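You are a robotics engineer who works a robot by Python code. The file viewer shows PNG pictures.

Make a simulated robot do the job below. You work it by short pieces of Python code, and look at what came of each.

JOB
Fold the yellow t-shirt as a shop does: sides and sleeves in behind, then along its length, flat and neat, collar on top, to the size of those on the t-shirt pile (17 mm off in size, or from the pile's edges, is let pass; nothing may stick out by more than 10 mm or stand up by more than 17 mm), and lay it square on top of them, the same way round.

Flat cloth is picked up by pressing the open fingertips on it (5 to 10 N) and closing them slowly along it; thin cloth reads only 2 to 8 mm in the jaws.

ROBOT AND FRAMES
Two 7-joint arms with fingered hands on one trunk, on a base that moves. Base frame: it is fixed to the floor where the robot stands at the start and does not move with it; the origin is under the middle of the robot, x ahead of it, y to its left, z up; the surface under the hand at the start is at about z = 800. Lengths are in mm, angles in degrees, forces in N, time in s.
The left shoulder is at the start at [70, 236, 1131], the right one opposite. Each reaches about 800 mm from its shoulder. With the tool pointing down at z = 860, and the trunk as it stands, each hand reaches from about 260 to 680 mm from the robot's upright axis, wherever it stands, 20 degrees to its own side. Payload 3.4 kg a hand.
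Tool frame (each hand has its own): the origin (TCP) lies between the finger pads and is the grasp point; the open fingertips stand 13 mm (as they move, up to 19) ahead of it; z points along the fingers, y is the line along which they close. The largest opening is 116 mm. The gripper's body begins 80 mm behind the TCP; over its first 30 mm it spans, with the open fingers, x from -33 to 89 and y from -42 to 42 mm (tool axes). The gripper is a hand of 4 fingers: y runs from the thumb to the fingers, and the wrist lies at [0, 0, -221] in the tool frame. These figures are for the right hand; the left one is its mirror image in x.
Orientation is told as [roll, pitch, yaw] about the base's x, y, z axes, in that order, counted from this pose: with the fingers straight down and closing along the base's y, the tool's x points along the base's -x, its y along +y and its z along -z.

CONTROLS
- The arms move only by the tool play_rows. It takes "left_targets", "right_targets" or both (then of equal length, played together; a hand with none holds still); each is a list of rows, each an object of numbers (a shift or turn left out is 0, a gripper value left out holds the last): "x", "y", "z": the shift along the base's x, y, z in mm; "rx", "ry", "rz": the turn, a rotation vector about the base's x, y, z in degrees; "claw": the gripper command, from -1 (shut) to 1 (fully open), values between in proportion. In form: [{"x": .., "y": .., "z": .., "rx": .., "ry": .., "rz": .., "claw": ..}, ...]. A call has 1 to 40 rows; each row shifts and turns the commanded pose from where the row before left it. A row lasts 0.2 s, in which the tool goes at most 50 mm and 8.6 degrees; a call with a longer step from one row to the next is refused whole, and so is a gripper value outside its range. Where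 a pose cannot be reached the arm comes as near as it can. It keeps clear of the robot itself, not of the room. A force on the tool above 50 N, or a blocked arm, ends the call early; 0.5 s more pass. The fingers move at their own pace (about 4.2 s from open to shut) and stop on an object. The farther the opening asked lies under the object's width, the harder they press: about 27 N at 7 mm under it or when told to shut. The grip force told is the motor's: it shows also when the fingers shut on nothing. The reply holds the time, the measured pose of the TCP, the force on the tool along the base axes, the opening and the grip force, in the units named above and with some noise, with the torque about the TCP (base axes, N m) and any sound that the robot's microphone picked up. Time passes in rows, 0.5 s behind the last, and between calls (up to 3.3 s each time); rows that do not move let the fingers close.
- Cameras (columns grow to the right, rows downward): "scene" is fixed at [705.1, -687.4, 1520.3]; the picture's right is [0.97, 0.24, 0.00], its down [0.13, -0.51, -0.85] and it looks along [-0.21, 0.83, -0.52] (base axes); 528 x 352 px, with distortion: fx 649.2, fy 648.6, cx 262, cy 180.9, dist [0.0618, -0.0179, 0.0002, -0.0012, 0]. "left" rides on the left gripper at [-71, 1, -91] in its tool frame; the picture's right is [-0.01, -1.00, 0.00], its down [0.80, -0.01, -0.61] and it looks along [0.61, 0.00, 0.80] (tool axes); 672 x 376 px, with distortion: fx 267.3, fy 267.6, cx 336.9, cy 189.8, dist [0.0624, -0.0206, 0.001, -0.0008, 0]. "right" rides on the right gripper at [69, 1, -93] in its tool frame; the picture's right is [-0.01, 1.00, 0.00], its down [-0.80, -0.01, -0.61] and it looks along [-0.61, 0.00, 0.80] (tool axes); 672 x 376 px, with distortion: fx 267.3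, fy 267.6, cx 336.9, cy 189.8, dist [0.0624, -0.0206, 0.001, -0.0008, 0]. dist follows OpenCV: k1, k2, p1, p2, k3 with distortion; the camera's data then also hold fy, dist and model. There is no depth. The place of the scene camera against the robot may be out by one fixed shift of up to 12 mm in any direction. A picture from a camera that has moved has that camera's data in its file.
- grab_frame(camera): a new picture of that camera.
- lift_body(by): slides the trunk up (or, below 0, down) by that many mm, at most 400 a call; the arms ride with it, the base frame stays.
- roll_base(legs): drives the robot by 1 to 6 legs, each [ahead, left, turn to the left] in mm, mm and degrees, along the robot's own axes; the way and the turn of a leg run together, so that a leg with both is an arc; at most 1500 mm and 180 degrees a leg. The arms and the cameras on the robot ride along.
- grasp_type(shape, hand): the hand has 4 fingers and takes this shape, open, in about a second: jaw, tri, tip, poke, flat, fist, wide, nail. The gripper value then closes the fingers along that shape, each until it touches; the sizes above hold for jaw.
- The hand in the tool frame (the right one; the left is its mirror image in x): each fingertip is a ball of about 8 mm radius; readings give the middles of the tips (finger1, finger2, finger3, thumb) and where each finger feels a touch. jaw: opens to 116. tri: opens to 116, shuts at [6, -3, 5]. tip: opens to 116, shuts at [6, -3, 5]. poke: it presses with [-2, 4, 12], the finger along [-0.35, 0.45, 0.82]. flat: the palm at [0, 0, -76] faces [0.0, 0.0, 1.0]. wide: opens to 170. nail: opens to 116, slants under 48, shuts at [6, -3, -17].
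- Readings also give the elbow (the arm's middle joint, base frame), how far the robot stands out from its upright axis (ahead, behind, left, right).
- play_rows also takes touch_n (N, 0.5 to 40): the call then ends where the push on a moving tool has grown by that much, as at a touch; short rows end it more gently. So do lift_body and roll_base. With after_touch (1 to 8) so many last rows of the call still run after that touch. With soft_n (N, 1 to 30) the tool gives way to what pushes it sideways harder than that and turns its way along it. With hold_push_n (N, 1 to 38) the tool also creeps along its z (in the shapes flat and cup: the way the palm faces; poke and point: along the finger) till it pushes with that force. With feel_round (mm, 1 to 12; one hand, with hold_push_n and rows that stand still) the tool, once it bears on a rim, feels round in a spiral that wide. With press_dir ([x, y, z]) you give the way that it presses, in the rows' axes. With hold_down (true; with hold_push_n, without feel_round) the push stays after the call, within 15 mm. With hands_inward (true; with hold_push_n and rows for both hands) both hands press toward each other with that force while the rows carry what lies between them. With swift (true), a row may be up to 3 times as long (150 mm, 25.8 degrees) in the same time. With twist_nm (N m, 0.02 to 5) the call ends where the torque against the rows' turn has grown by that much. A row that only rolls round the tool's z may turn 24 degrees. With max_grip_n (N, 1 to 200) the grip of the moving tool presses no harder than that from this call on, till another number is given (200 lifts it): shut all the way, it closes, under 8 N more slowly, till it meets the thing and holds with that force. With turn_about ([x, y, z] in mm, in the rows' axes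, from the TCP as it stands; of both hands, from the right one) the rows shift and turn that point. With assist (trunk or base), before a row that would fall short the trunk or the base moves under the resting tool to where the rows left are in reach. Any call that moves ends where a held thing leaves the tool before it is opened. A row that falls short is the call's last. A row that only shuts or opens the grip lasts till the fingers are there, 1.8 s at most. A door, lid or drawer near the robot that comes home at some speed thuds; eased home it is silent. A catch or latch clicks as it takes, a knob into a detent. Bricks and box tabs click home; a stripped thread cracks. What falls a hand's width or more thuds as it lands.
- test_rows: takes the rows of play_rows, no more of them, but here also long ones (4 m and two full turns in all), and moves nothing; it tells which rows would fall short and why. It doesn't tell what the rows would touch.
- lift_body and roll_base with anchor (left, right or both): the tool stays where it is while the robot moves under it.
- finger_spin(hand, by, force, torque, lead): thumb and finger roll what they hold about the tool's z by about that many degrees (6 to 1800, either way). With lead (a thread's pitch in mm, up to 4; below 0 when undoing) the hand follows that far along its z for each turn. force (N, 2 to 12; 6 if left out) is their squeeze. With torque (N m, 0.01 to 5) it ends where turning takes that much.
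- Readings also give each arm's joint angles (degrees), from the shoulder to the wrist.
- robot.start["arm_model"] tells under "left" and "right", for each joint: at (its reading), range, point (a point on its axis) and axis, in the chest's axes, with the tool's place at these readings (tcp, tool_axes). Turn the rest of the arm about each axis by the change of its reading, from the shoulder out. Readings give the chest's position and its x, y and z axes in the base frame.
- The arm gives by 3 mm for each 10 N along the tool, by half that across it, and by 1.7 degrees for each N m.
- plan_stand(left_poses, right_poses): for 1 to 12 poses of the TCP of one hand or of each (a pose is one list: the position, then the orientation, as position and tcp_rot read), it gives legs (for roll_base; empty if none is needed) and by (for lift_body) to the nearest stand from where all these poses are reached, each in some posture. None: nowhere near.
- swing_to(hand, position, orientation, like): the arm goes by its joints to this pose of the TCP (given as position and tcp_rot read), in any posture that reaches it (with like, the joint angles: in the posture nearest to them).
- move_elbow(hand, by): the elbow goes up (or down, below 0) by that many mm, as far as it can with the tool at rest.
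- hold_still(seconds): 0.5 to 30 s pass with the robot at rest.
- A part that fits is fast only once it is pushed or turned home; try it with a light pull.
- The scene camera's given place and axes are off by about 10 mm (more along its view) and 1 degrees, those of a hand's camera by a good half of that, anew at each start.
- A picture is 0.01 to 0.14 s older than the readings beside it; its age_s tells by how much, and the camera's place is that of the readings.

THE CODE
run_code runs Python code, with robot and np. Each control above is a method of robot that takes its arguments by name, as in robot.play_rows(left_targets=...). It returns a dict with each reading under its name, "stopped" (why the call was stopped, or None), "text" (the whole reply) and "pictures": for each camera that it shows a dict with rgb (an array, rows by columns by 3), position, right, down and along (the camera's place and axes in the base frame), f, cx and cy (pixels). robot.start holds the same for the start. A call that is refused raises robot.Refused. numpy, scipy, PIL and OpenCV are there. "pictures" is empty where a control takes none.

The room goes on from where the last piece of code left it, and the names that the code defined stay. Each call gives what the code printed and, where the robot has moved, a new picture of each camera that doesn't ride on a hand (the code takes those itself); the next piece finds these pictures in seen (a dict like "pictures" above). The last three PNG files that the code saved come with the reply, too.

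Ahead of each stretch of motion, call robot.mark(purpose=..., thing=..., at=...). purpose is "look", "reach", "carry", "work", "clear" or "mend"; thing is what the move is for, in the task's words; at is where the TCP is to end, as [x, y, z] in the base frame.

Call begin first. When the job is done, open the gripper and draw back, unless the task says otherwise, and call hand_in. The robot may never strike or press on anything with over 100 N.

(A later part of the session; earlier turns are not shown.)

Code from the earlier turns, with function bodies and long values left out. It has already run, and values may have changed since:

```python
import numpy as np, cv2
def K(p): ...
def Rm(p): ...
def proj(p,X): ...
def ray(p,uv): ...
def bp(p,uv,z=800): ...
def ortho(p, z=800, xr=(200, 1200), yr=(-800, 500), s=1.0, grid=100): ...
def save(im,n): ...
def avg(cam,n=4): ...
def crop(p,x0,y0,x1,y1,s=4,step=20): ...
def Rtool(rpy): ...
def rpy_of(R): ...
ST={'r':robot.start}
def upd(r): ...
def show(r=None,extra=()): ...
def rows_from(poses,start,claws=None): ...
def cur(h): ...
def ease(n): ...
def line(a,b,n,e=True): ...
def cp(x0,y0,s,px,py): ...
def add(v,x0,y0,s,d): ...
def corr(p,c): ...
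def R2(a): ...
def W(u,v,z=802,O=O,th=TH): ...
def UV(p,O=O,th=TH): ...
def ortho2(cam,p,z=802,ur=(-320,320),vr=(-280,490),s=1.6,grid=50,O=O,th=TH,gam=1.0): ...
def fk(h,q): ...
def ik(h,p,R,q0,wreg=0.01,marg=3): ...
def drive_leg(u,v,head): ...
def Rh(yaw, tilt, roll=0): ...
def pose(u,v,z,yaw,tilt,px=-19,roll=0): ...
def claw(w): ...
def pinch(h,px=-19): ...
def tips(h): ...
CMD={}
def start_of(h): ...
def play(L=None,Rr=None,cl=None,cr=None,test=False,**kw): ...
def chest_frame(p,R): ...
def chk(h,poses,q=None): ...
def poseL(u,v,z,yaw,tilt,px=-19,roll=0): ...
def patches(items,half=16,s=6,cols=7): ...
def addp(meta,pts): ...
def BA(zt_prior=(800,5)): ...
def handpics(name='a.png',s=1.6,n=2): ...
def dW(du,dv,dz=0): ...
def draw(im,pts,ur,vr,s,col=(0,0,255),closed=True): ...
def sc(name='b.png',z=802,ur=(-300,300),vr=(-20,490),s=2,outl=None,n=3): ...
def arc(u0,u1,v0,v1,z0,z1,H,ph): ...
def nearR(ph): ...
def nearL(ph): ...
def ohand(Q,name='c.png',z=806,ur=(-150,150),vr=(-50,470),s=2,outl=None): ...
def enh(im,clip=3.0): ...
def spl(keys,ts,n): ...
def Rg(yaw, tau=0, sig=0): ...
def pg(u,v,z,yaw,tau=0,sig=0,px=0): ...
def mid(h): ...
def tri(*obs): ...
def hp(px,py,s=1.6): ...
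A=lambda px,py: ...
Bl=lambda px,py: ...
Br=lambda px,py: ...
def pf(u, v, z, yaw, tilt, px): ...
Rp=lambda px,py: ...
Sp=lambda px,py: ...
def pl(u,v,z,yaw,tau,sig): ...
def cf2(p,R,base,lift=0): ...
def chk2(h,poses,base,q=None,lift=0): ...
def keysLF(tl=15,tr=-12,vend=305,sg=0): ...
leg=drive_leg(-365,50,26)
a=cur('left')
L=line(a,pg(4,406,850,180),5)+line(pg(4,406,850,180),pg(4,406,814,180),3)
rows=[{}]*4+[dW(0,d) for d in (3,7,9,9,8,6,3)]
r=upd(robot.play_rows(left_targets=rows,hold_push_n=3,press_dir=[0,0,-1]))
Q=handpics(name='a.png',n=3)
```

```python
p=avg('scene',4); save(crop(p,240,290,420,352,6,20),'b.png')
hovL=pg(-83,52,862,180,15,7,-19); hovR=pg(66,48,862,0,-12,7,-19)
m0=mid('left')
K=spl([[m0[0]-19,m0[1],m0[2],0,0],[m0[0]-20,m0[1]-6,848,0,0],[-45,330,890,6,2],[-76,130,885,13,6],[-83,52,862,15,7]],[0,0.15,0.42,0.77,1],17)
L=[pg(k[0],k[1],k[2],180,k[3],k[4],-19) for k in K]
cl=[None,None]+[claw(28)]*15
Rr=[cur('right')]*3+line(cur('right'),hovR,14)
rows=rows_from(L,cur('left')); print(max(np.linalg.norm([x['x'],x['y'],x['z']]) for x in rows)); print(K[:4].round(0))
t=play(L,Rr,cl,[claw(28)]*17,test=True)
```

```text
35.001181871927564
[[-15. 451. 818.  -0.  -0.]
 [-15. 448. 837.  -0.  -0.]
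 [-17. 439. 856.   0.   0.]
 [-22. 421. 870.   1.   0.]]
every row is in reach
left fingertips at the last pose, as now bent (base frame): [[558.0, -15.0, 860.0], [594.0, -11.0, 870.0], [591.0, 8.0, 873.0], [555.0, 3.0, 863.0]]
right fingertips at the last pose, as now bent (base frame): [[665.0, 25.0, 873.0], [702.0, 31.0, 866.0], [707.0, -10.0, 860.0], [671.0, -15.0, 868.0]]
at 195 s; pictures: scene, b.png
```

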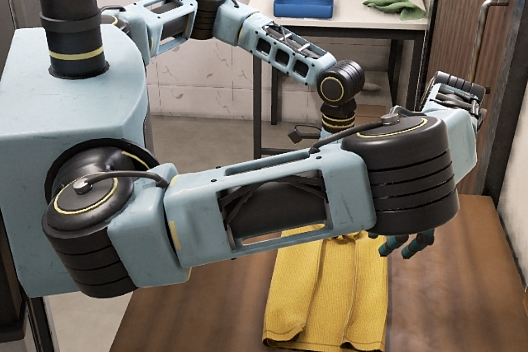

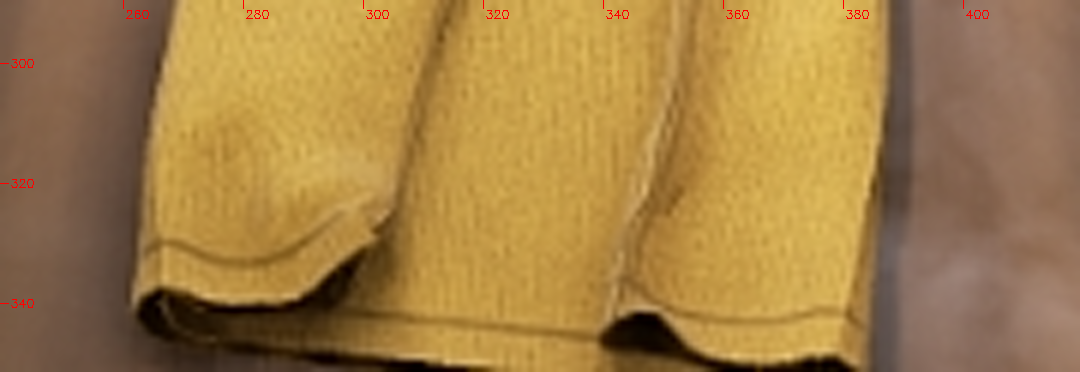

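```python
robot.mark(purpose='reach',thing='hem corners of the yellow t-shirt',at=W(-83,52,815).tolist())
r=play(L,Rr,cl,[claw(28)]*17)
show(); print(tips('left').round(0)); print(tips('right').round(0))
Q=handpics(name='a.png',n=3)
ohand(Q,name='c.png',z=804,ur=(-130,110),vr=(-50,200),s=3)
```

```text
t 199.3 stopped None base [277.6, -42.2, 26.0] chest [281.4, -43.3, 1129.4]
  left [573.8, -4.4, 871.0] [-7.2, 14.8, -173.0] F [-0.5, 0.1, 0.1] w 28.7 g 0.0 q [96.6, -7.9, -101.1, 111.9, 78.3, -86.4, 12.9]
  right [687.5, 8.0, 870.6] [7.1, 12.2, 8.5] F [0.3, -0.1, 0.0] w 28.2 g 0.0 q [108.9, 46.6, -119.3, 114.4, 109.9, -66.3, -13.3]
[[-82.  31. 859.]
 [-46.  31. 867.]
 [-47.  72. 876.]
 [-83.  75. 865.]]
[[ 29.  69. 874.]
 [ 67.  70. 865.]
 [ 66.  26. 859.]
 [ 31.  26. 868.]]
at 199 s; pictures: scene, a.png, c.png
```

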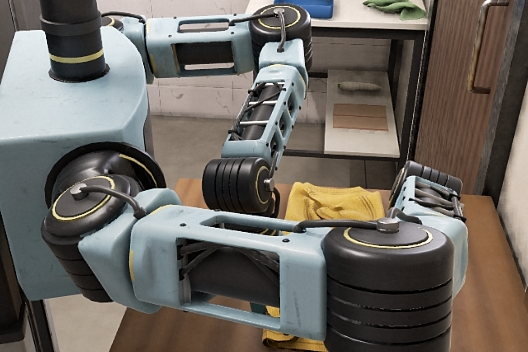

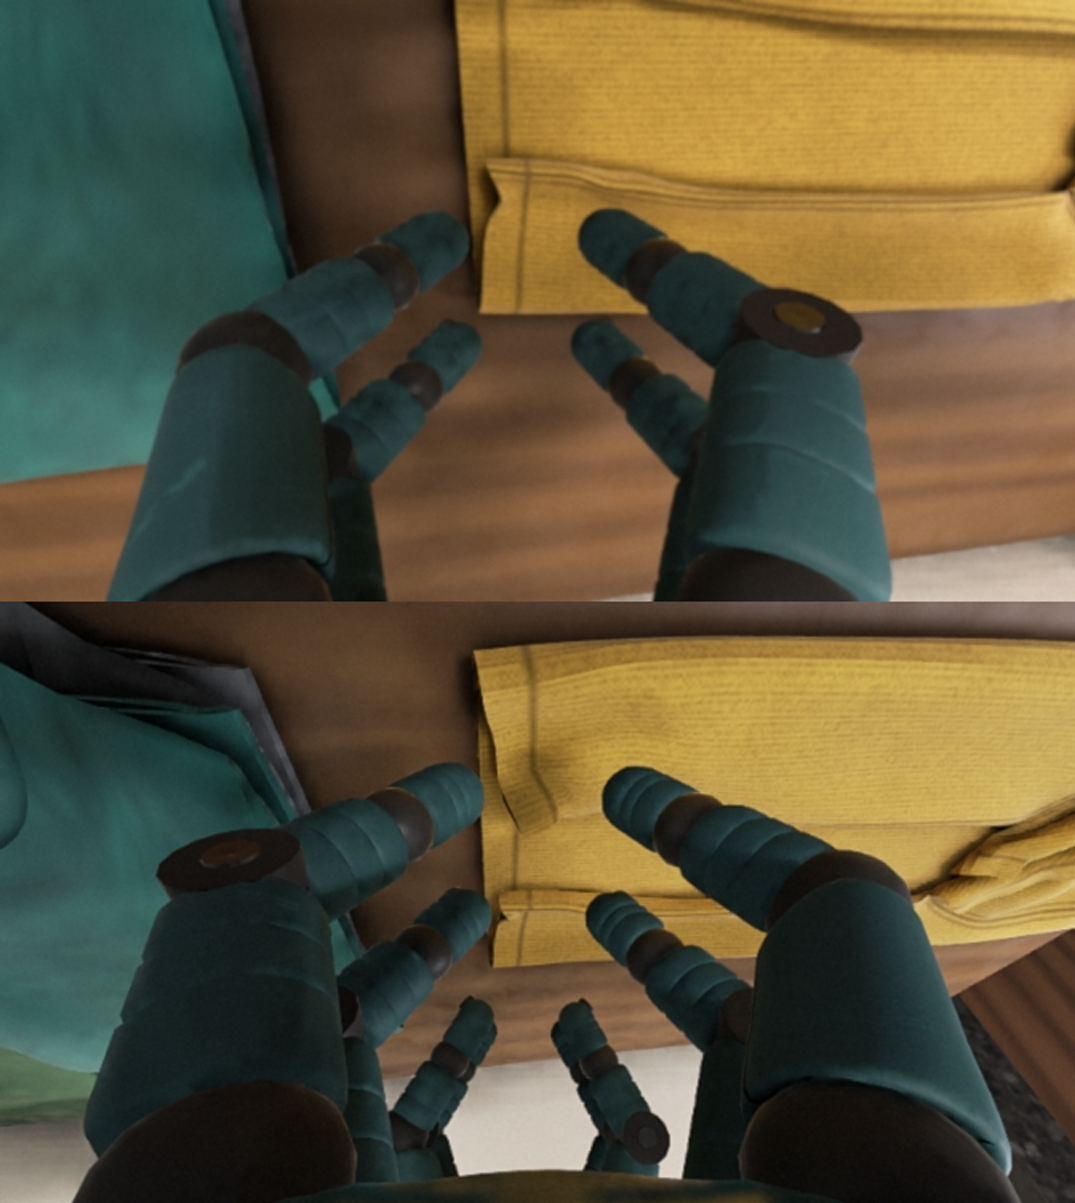

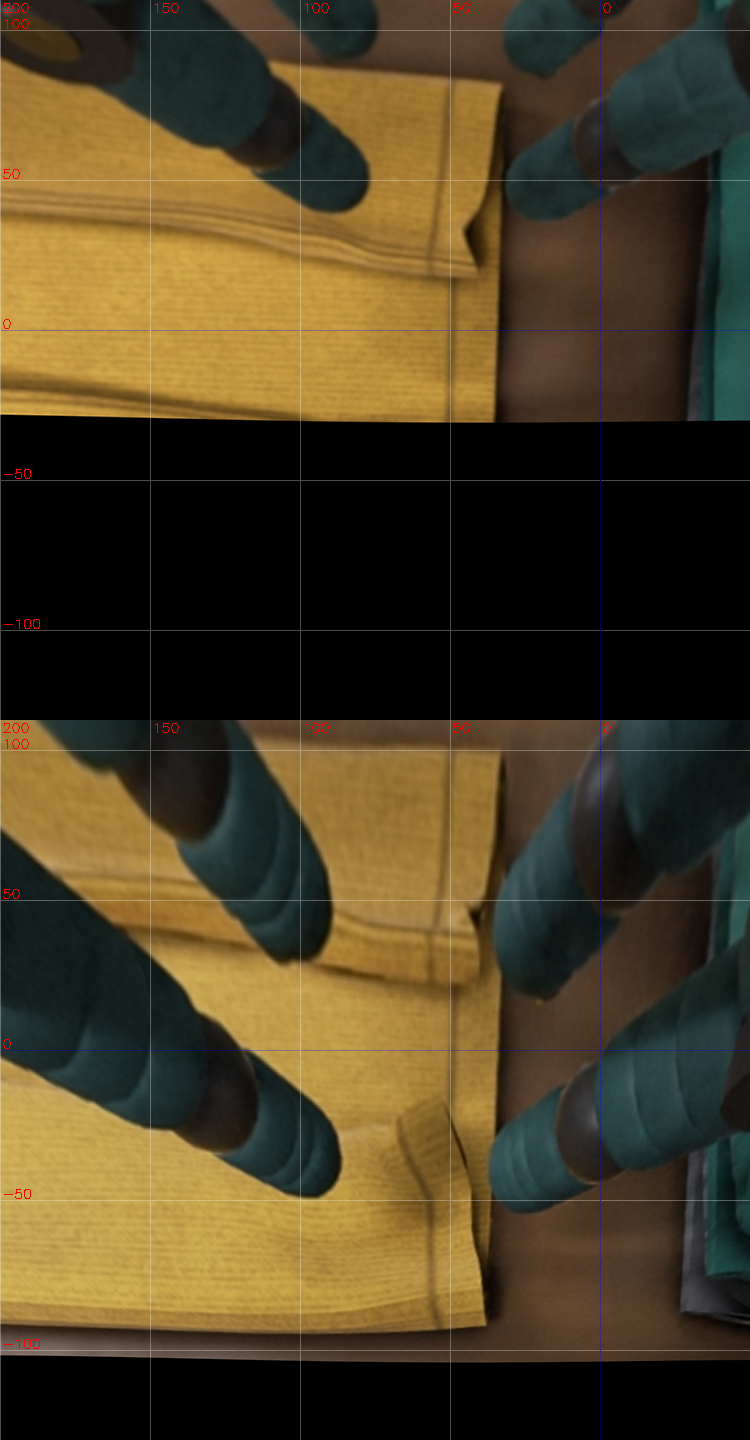

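```python
gL=pg(-80,50,815,180,15,7,-19); gR=pg(66,45.5,815,0,-12,7,-19)
L=line(start_of('left'),gL,4); Rr=line(start_of('right'),gR,4)
play(L,Rr,test=True)
r=play(L,Rr)
robot.mark(purpose='reach',thing='hem of the yellow t-shirt (pinch)',at=W(-80,62,812).tolist())
rows=[{}]*6
for w in (23,18,13,8,3,0):
    d=dW(0,2.2 if w>0 else 0.8); d['claw']=claw(w); rows.append(d)
rows+=[{'claw':-1}]*2
r=upd(robot.play_rows(left_targets=rows,right_targets=rows,hold_push_n=6,press_dir=[0,0,-1])); CMD.clear()
show(); print(tips('left').round(0)); print(tips('right').round(0))
Q=handpics(name='a.png',n=3)
```

```text
every row is in reach
left fingertips at the last pose, as now bent (base frame): [[563.0, -29.0, 811.0], [599.0, -25.0, 821.0], [592.0, 17.0, 827.0], [556.0, 14.0, 818.0]]
right fingertips at the last pose, as now bent (base frame): [[666.0, 24.0, 827.0], [702.0, 30.0, 819.0], [708.0, -13.0, 812.0], [672.0, -19.0, 821.0]]
t 204.2 stopped None base [277.6, -42.2, 26.0] chest [280.3, -44.0, 1132.9]
  left [574.6, 5.3, 817.6] [-7.2, 14.7, -173.0] F [-0.2, -1.2, 6.0] w 12.6 g 26.7 q [91.8, -8.0, -109.3, 110.2, 71.3, -81.1, 13.9]
  right [685.6, 16.5, 816.6] [7.1, 11.9, 8.5] F [0.0, -1.5, 6.4] w 15.8 g 27.4 q [101.5, 42.4, -121.6, 110.5, 104.3, -59.8, -12.6]
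[[-81.  55. 812.]
 [-45.  55. 820.]
 [-45.  68. 822.]
 [-80.  71. 812.]]
[[ 29.  62. 822.]
 [ 67.  64. 813.]
 [ 67.  49. 811.]
 [ 30.  48. 818.]]
at 205 s; pictures: scene, a.png
```

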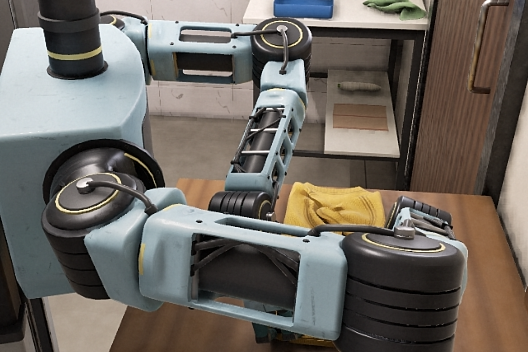

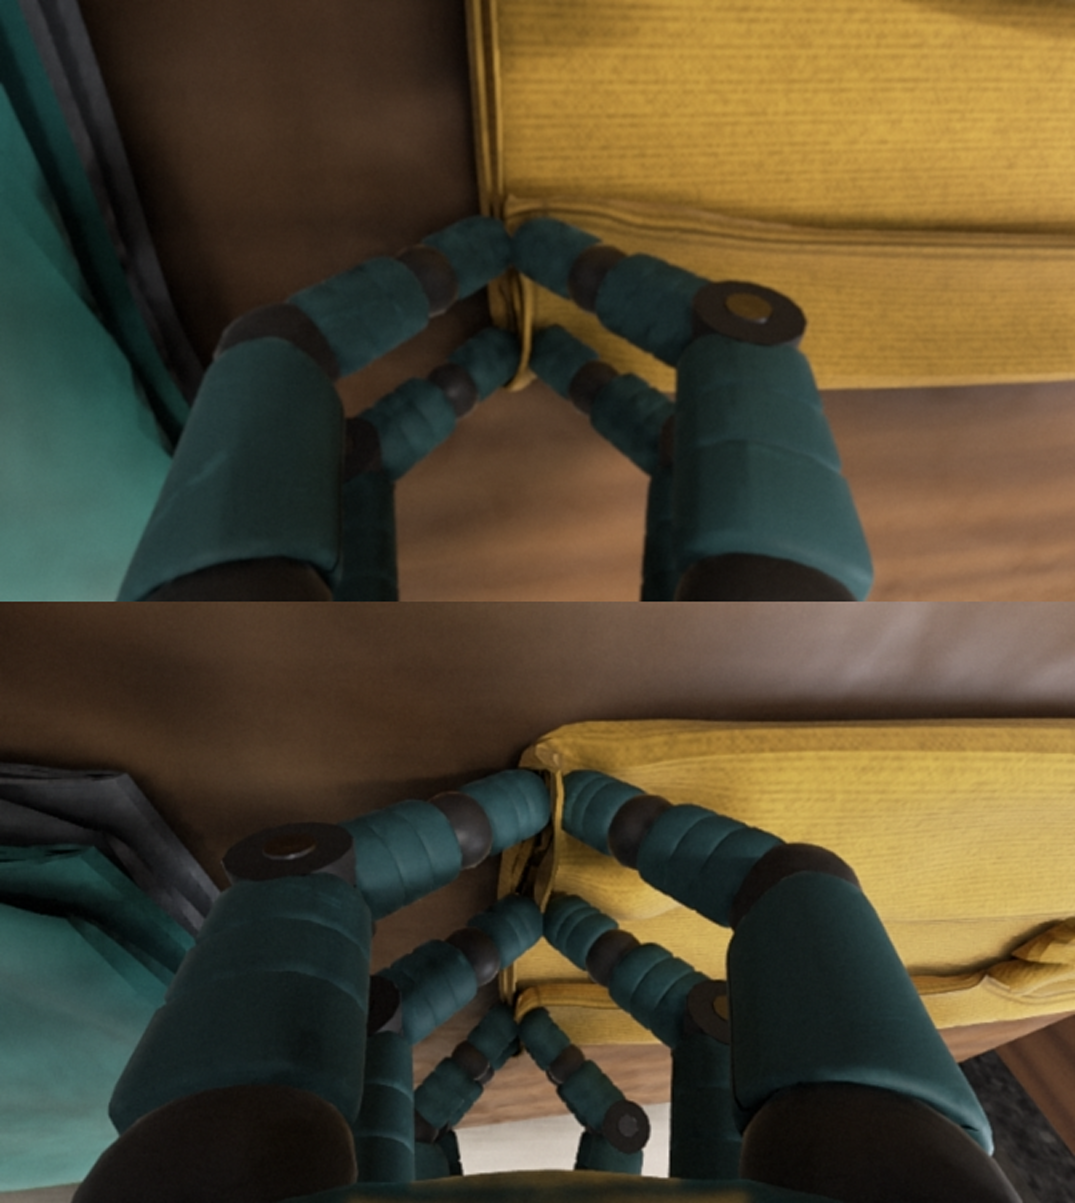

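```python
save(np.vstack([crop(Q['right'],260,90,400,260,5,20),crop(Q['left'],270,60,410,230,5,20)]),'b.png')
print(ST['r']['text'])
```

```text
time_s: 204.2
left_position: [574.6, 5.3, 817.6]
left_tcp_rot: [-7.2, 14.7, -173.0]
left_contact_force: [-0.2, -1.2, 6.0]
left_mean force: [-0.27, -0.82, 5.29]
left_moment: [-0.04, 0.05, 0.01]
left_gripper_width: 12.6
left_finger_force: 26.7
left_shape: jaw
left_fingertips: [[-18.4, 6.0, 0.7], [18.5, 5.5, 1.9], [18.5, -7.6, 1.5], [-18.2, -10.0, 2.8]]
left_joint angles: [91.8, -8.0, -109.3, 110.2, 71.3, -81.1, 13.9]
left_elbow: [506.0, 259.0, 1132.0]
right_position: [685.6, 16.5, 816.6]
right_tcp_rot: [7.1, 11.9, 8.5]
right_contact_force: [0.0, -1.5, 6.4]
right_mean force: [0.1, -1.55, 6.3]
right_moment: [0.02, -0.14, -0.04]
right_gripper_width: 15.8
right_finger_force: 27.4
right_shape: jaw
right_fingertips: [[19.4, 5.4, -0.9], [-19.7, 7.5, 0.8], [-19.8, -8.3, 0.7], [17.7, -9.2, 1.4]]
right_joint angles: [101.5, 42.4, -121.6, 110.5, 104.3, -59.8, -12.6]
right_elbow: [713.0, -279.0, 1162.0]
left joints allow a turn about the tool's z of: [190.0, -180.0]
right joints allow a turn about the tool's z of: [190.0, -160.0]
trunk travel left (down, up): [-639.0, 301.0]
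robot x, y, heading: [277.6, -42.2, 26.0]
stands out: [480.0, 260.0, 290.0, 480.0]
chest position: [280.3, -44.0, 1132.9]
chest axes: [[0.8981, 0.4397, -0.0014], [-0.4397, 0.8981, 0.0012], [0.0018, -0.0005, 1.0]]
at 205 s; pictures: b.png
```

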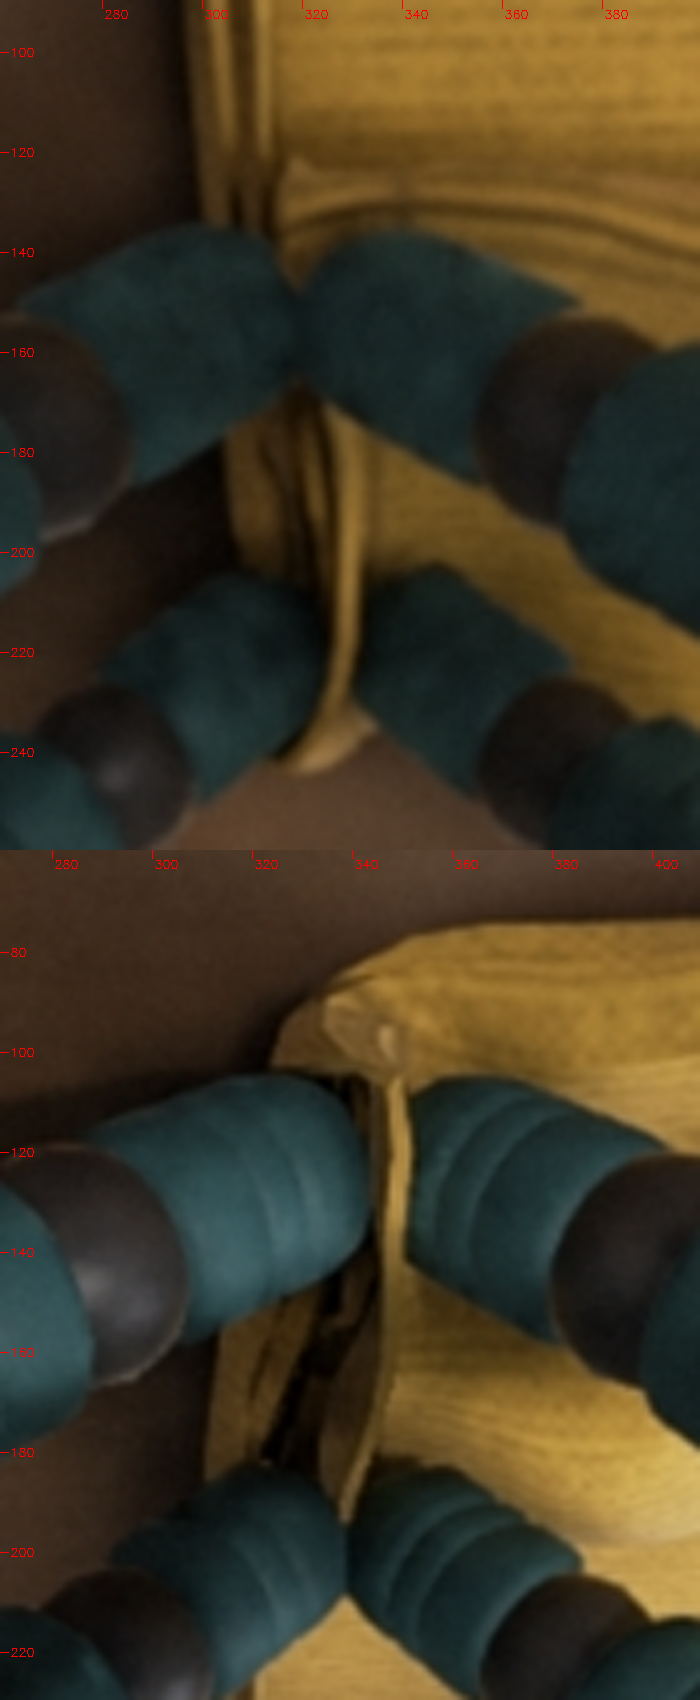

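```python
robot.mark(purpose='work',thing='yellow t-shirt (fold along its length)',at=W(-72,300,825).tolist())
pl0=pinch('left'); pr0=pinch('right'); print(pl0,pr0)
def HP(v,z,sig=7,du=0,dv=0,tl=15,tr=-12):
    return pg(-80.5+du,v+dv+2.5,z,180,tl,sig,-19),pg(67+du,v-dv-2.5,z,0,tr,sig,-19)
a,b=HP(55,895,7)
L=line(cur('left'),a,6); Rr=line(cur('right'),b,6)
play(L,Rr,test=True)
r=play(L,Rr); show()
Q=handpics(name='a.png',n=3)
```

```text
[-80.42240213  61.80059109 807.98039626] [ 65.73199515  57.54441292 807.82709189]
every row is in reach
left fingertips at the last pose, as now bent (base frame): [[558.0, -6.0, 896.0], [595.0, -2.0, 905.0], [593.0, 12.0, 907.0], [557.0, 10.0, 897.0]]
right fingertips at the last pose, as now bent (base frame): [[669.0, 14.0, 907.0], [705.0, 22.0, 898.0], [707.0, 7.0, 896.0], [671.0, 0.0, 904.0]]
t 207.3 stopped None base [277.6, -42.2, 26.0] chest [281.4, -43.3, 1133.0]
  left [575.7, 1.8, 903.1] [-7.2, 14.8, -173.0] F [-0.2, 0.8, -0.3] w 9.2 g 12.2 q [98.2, -5.6, -96.9, 113.2, 81.1, -89.3, 11.1]
  right [687.7, 11.2, 901.7] [7.2, 12.2, 8.5] F [-0.2, -0.1, -0.9] w 15.5 g 26.7 q [110.8, 47.1, -116.3, 114.5, 112.5, -70.0, -12.9]
at 208 s; pictures: scene, a.png
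```

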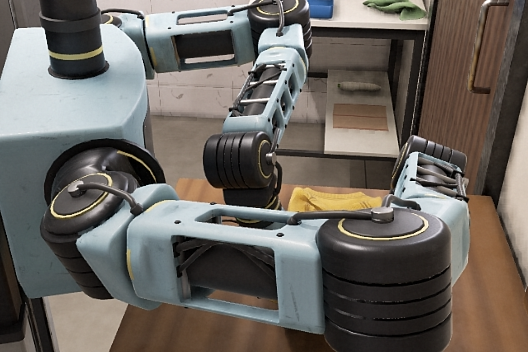

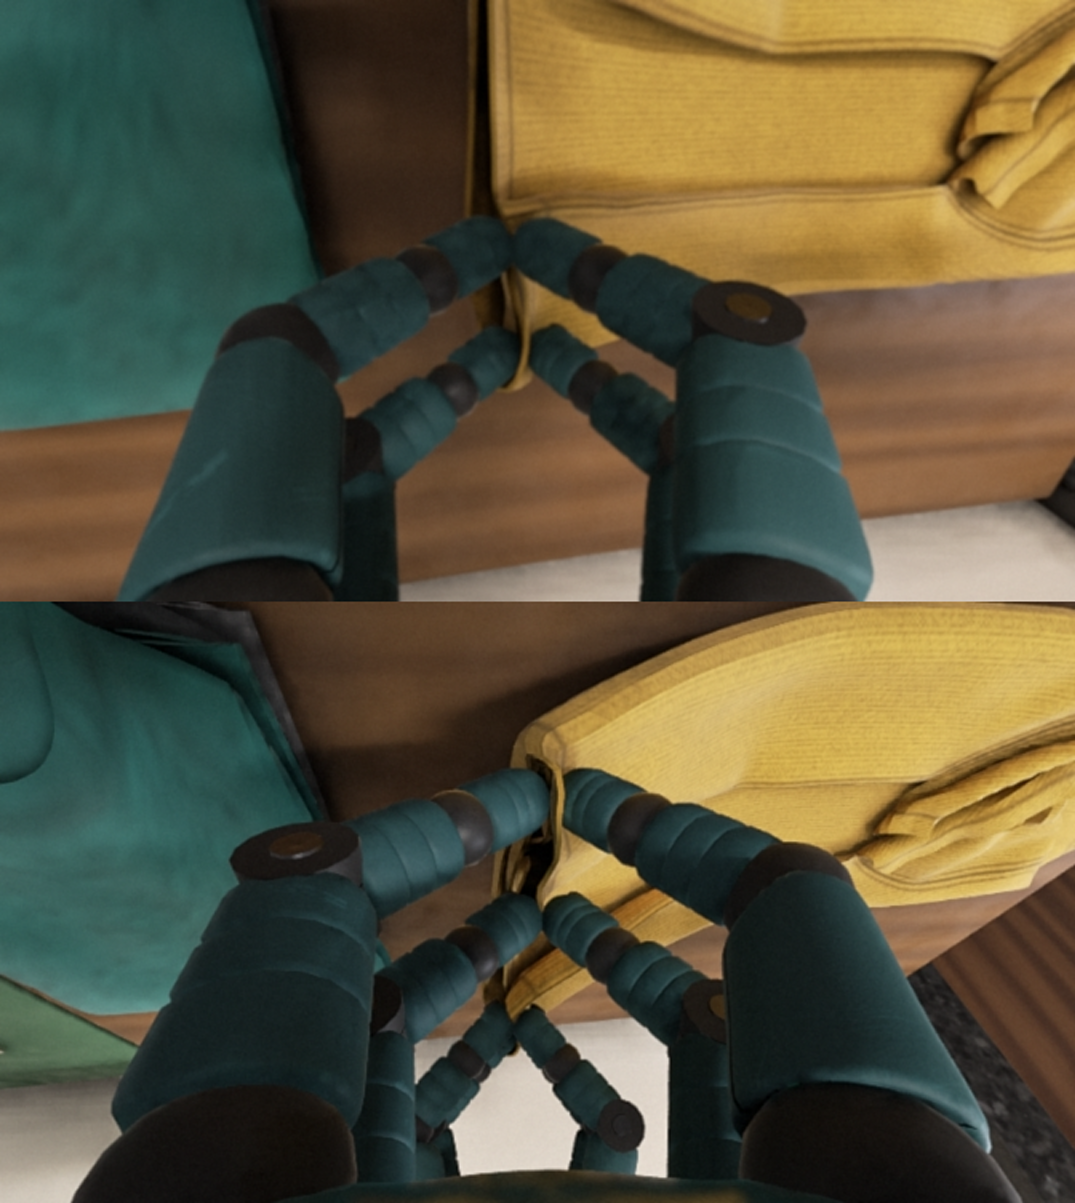

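```python
save(np.vstack([crop(Q['right'],260,90,400,260,5,20),crop(Q['left'],270,60,410,270,5,20)]),'b.png')
K=spl([[55,895,7,0],[25,965,5,4],[5,1005,2,7]],[0,0.55,1],8)
P=[HP(k[0],k[1],k[2],k[3]) for k in K]
L=[x[0] for x in P]; Rr=[x[1] for x in P]
t=play(L,Rr,test=True)
if t.startswith('every'):
    r=play(L,Rr); show()
    Q=handpics(name='a.png',n=3)
    ohand(Q,name='c.png',z=804,ur=(-130,130),vr=(0,420),s=2.4)
```

```text
every row is in reach
left fingertips at the last pose, as now bent (base frame): [[572.0, -55.0, 1006.0], [609.0, -51.0, 1015.0], [607.0, -36.0, 1015.0], [571.0, -39.0, 1006.0]]
right fingertips at the last pose, as now bent (base frame): [[682.0, -34.0, 1016.0], [719.0, -26.0, 1007.0], [721.0, -42.0, 1007.0], [685.0, -48.0, 1015.0]]
t 214.1 stopped None base [277.6, -42.2, 26.0] chest [281.4, -43.6, 1133.1]
  left [589.0, -46.0, 1012.7] [-2.2, 15.2, -172.2] F [0.2, 0.6, -0.2] w 9.2 g 12.7 q [105.3, -10.6, -81.0, 103.5, 91.0, -96.3, 6.5]
  right [702.1, -36.2, 1011.7] [2.1, 11.9, 8.5] F [0.1, 0.1, -1.2] w 14.6 g 27.5 q [123.1, 52.9, -110.4, 113.1, 122.3, -89.9, -15.8]
at 215 s; pictures: scene, b.png, a.png, c.png
```

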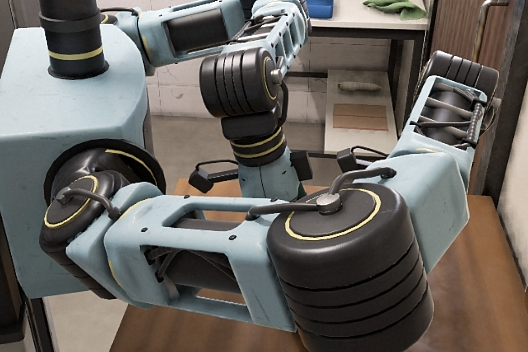

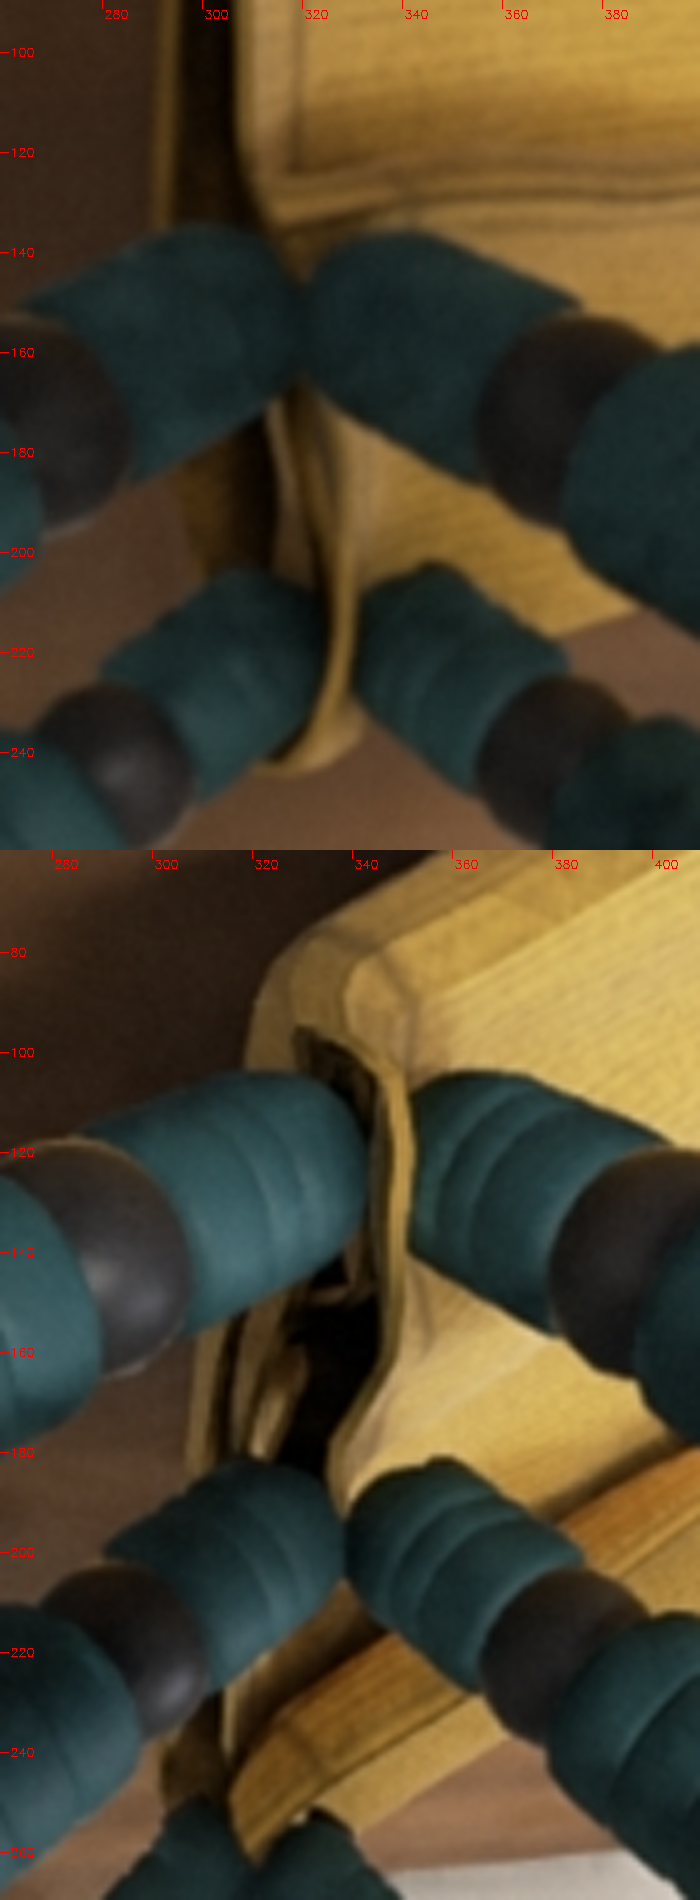

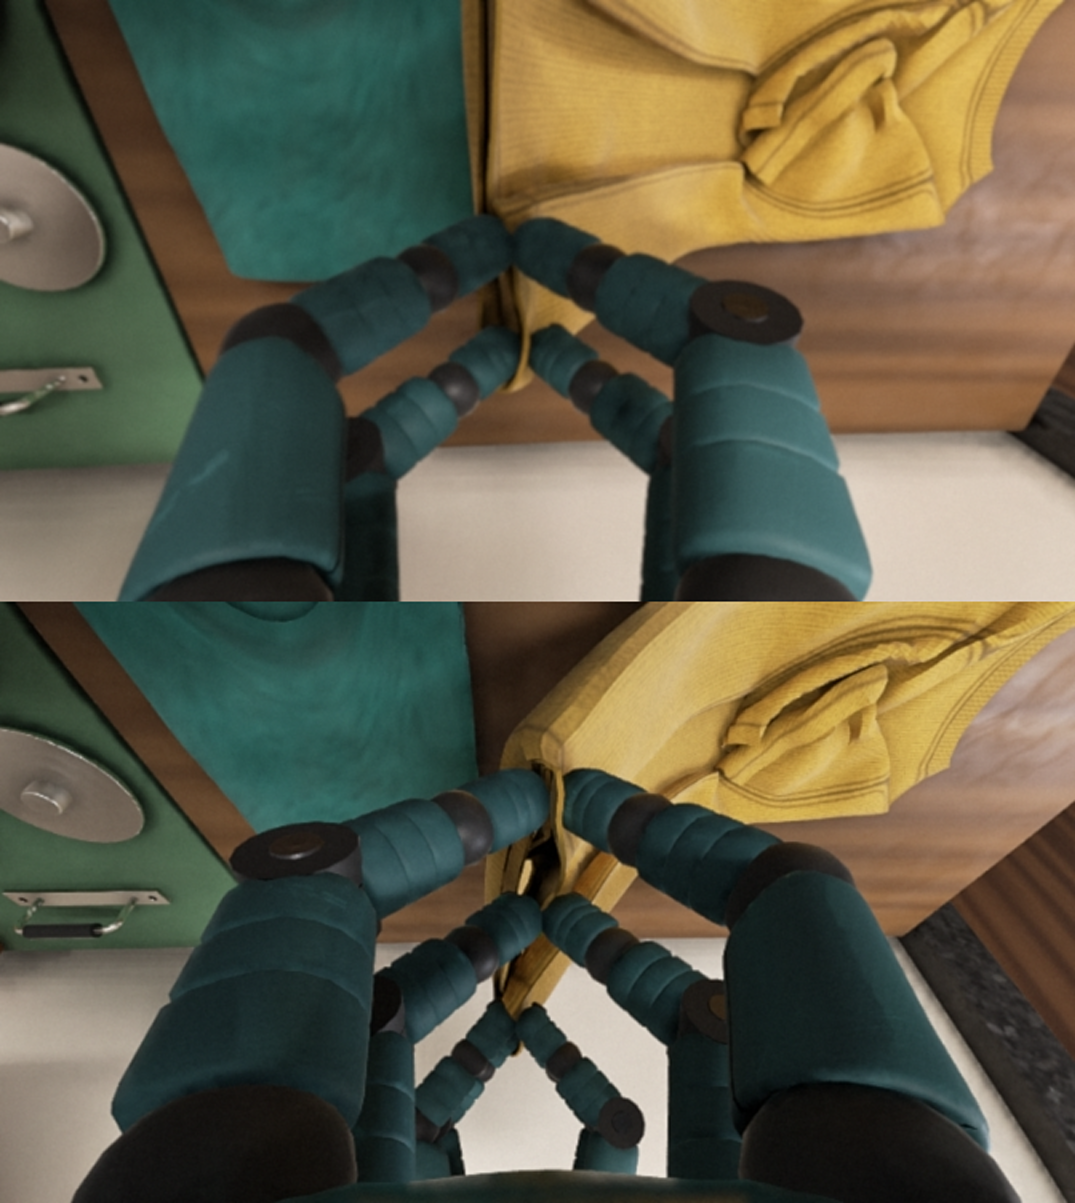

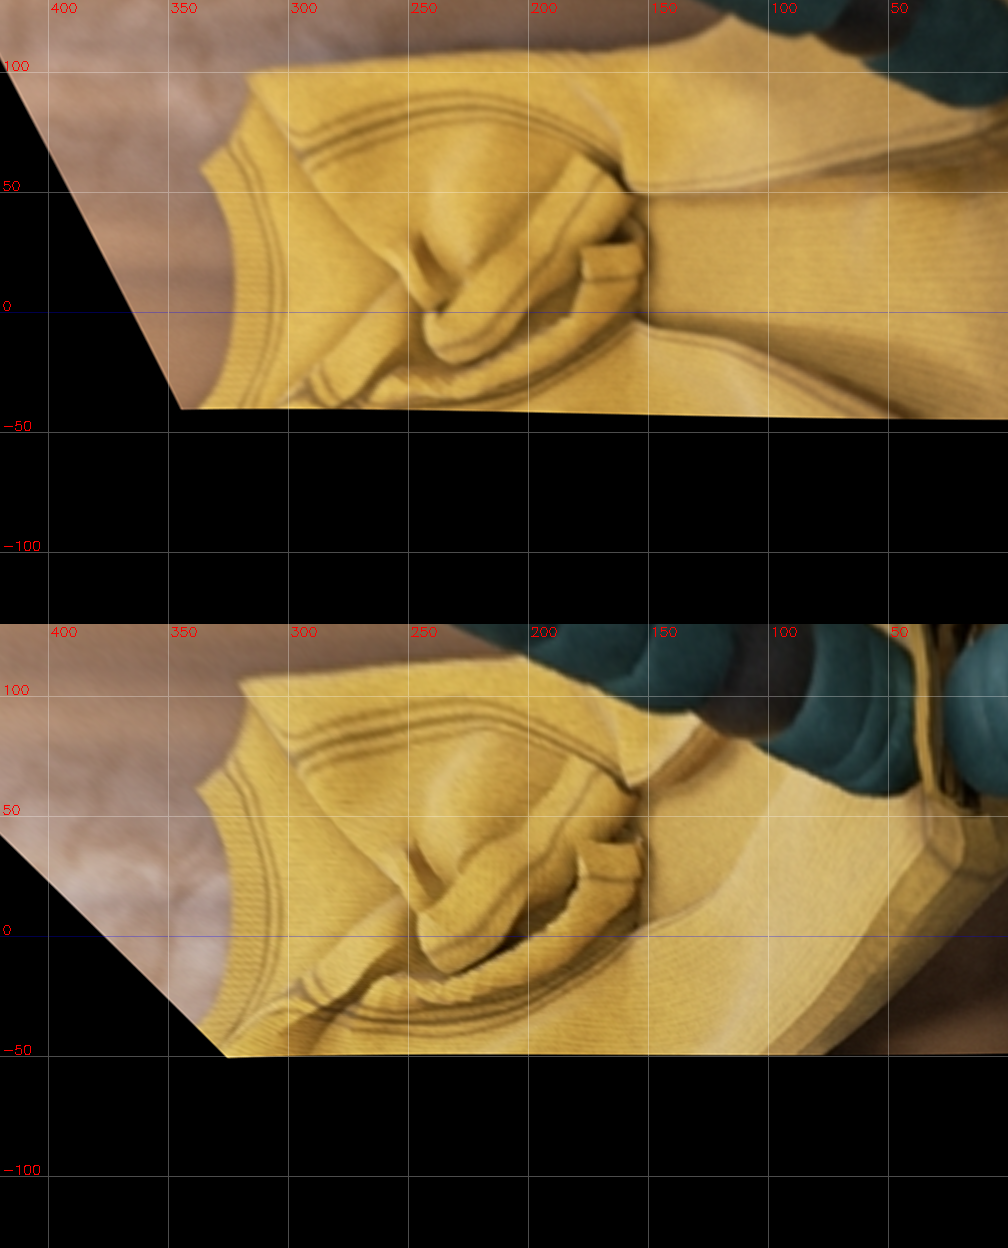

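```python
for base in [(-364,55,26),(-364,115,26),(-364,100,31),(-364,85,34),(-350,100,31)]:
    print(base)
    for v,z,sg in [(65,1005,0),(130,990,0),(230,915,-8),(330,828,-10),(330,828,-20),(350,828,-15)]:
        a,b=HP(v,z,sg,18 if v>200 else 10)
        x=chk2('left',[a],base)[0]; y=chk2('right',[b],base)[0]
        print('  ',v,z,sg,x[0],float(x[1]),x[2],'|',y[0],float(y[1]),y[2])
print(tri(('right',Q['right'],hp(992,167)),('left',Q['left'],hp(951,768))))
print(tri(('right',Q['right'],hp(943,226)),('left',Q['left'],hp(888,813))))
```

```text
(-364, 55, 26)
   65 1005 0 [103, 3, -80, 114, 91, -96, 4] 0.0 363 | [121, 40, -109, 104, 125, -89, -13] 0.0 400
   130 990 0 [100, 17, -81, 125, 90, -94, 0] 0.0 321 | [116, 27, -108, 94, 125, -86, -10] 0.0 434
   230 915 -8 [91, 48, -90, 136, 80, -77, -18] 0.0 269 | [104, -2, -110, 61, 122, -90, -14] 0.0 525
   330 828 -10 [85, 68, -103, 132, 72, -61, -40] 0.0 287 | [80, -20, -90, 33, 90, -90, -18] 30.2 617
   330 828 -20 [81, 73, -100, 129, 83, -53, -53] 0.0 302 | [80, -20, -90, 36, 87, -93, -16] 52.8 650
   350 828 -15 [83, 73, -101, 129, 80, -57, -52] 0.0 301 | [81, -20, -90, 36, 88, -89, -16] 52.8 650
(-364, 115, 26)
   65 1005 0 [105, -10, -80, 103, 91, -95, 6] 0.0 405 | [123, 52, -111, 111, 123, -92, -16] 0.0 373
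   130 990 0 [102, 4, -82, 116, 90, -94, 4] 0.0 356 | [119, 39, -110, 104, 123, -87, -12] 0.0 399
   230 915 -8 [92, 34, -91, 133, 78, -79, -7] 0.0 285 | [107, 11, -111, 79, 121, -86, -11] 0.0 480
   330 828 -10 [87, 56, -105, 134, 67, -63, -25] 0.0 279 | [89, -19, -115, 34, 118, -90, -22] 0.0 568
   330 828 -20 [82, 63, -102, 132, 75, -54, -37] 0.0 287 | [79, -20, -90, 32, 86, -101, -19] 19.0 600
   350 828 -15 [84, 64, -103, 133, 72, -58, -36] 0.0 285 | [80, -20, -90, 32, 88, -97, -19] 19.1 600
(-364, 100, 31)
   65 1005 0 [104, -11, -80, 102, 90, -94, 1] 0.0 408 | [125, 57, -112, 115, 122, -93, -12] 0.0 359
   130 990 0 [101, 2, -82, 114, 89, -93, 0] 0.0 362 | [121, 44, -111, 108, 123, -87, -9] 0.0 387
   230 915 -8 [92, 31, -91, 129, 79, -78, -13] 0.0 300 | [108, 16, -112, 83, 121, -85, -8] 0.0 470
   330 828 -10 [86, 51, -104, 129, 70, -62, -31] 0.0 301 | [90, -12, -115, 41, 118, -88, -18] 0.0 560
   330 828 -20 [81, 58, -99, 127, 79, -55, -43] 0.0 310 | [80, -20, -90, 26, 87, -103, -21] 11.2 592
   350 828 -15 [83, 58, -101, 127, 76, -58, -42] 0.0 308 | [80, -20, -90, 26, 89, -99, -21] 11.3 593
(-364, 85, 34)
   65 1005 0 [104, -11, -80, 103, 90, -94, -1] 0.0 405 | [126, 59, -112, 116, 122, -93, -10] 0.0 353
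   130 990 0 [101, 2, -82, 114, 89, -92, -4] 0.0 363 | [121, 46, -111, 109, 123, -86, -7] 0.0 383
   230 915 -8 [91, 30, -90, 128, 80, -77, -18] 0.0 308 | [108, 18, -113, 83, 121, -85, -6] 0.0 468
   330 828 -10 [86, 49, -102, 126, 72, -62, -36] 0.0 315 | [91, -10, -115, 41, 119, -87, -17] 0.0 560
   330 828 -20 [80, 55, -97, 123, 81, -56, -48] 0.0 326 | [80, -20, -90, 22, 87, -103, -21] 10.2 593
   350 828 -15 [82, 56, -99, 124, 79, -59, -47] 0.0 324 | [80, -20, -90, 22, 89, -99, -21] 10.3 593
(-350, 100, 31)
   65 1005 0 [105, -11, -79, 105, 91, -95, 4] 0.0 398 | [126, 58, -111, 118, 122, -92, -10] 0.0 347
   130 990 0 [102, 2, -81, 117, 90, -93, 2] 0.0 352 | [121, 44, -111, 111, 123, -86, -7] 0.0 375
   230 915 -8 [92, 32, -91, 133, 79, -78, -11] 0.0 287 | [108, 17, -112, 86, 121, -84, -6] 0.0 461
   330 828 -10 [87, 53, -105, 132, 69, -62, -30] 0.0 288 | [92, -11, -115, 46, 118, -86, -14] 0.0 552
   330 828 -20 [81, 60, -100, 130, 77, -54, -42] 0.0 297 | [79, -20, -90, 28, 87, -104, -18] 7.5 585
   350 828 -15 [84, 61, -102, 130, 75, -58, -41] 0.0 295 | [80, -20, -90, 28, 89, -99, -18] 7.7 585
Traceback (most recent call last):
  File "code72", line 7, in <module>
    print(tri(('right',Q['right'],hp(992,167)),('left',Q['left'],hp(951,768))))
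          ~~~^^^^^^^^^^^^^^^^^^^^^^^^^^^^^^^^^^^^^^^^^^^^^^^^^^^^^^^^^^^^^^^^^
  File "code26", line 5, in tri
    q=corr(p,CAL[cam]); d=ray(q,uv)[0]; M=np.eye(3)-np.outer(d,d); A+=M;b+=M@q['position'];rs.append((M,q['position']))
                          ~~~^^^^^^
  File "code2", line 17, in ray
    n=cv2.undistortPointsIter(uv,K(p),np.array(p['dist']),None,None,(3,100,1e-9)).reshape(-1,2)
                                 ~^^^
TypeError: 'numpy.ndarray' object is not callable
at 215 s; pictures: none, as the robot has not moved
```

```python
def K(p): return np.array([[p['f'],0,p['cx']],[0,p.get('fy',p['f']),p['cy']],[0,0,1.]])
print(tri(('right',Q['right'],hp(992,167)),('left',Q['left'],hp(951,768))))
print(tri(('right',Q['right'],hp(943,226)),('left',Q['left'],hp(888,813))))
leg=drive_leg(-352,108,30); print(leg)
robot.mark(purpose='work',thing='yellow t-shirt (fold along its length)',at=W(-62,330,825).tolist())
r=upd(robot.roll_base(legs=[leg])); CMD.clear(); show()
pl0=pinch('left'); pr0=pinch('right'); print(pl0,pr0,UV(np.r_[r['robot x, y, heading'][:2],0]))
Q=handpics(name='a.png',n=3)
ohand(Q,name='c.png',z=804,ur=(-130,130),vr=(0,420),s=2.4)
```

```text
([57.3, 331.1, 809.8], [1.5, 1.5])
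([97.3, 308.6, 814.1], [1.0, 1.0])
[29.62359491407551, 45.95221409274287, 4.0]
t 217.1 stopped None base [284.0, 11.0, 30.0] chest [285.2, 10.3, 1133.1]
  left [592.2, 29.3, 1012.6] [-2.2, 15.2, -168.3] F [0.0, 0.8, 0.3] w 9.2 g 12.4 q [105.3, -10.5, -81.0, 103.5, 91.0, -96.2, 6.5]
  right [704.1, 46.8, 1012.1] [2.0, 11.9, 12.3] F [0.2, 0.2, -0.6] w 13.3 g 26.7 q [123.1, 52.7, -110.4, 113.0, 122.3, -90.0, -15.7]
[ -59.5840429    81.32148881 1002.79687962] [  88.15600232   85.7334453  1003.29255596] [-350.37367108  106.49239294    0.        ]
at 218 s; pictures: scene, a.png, c.png
```

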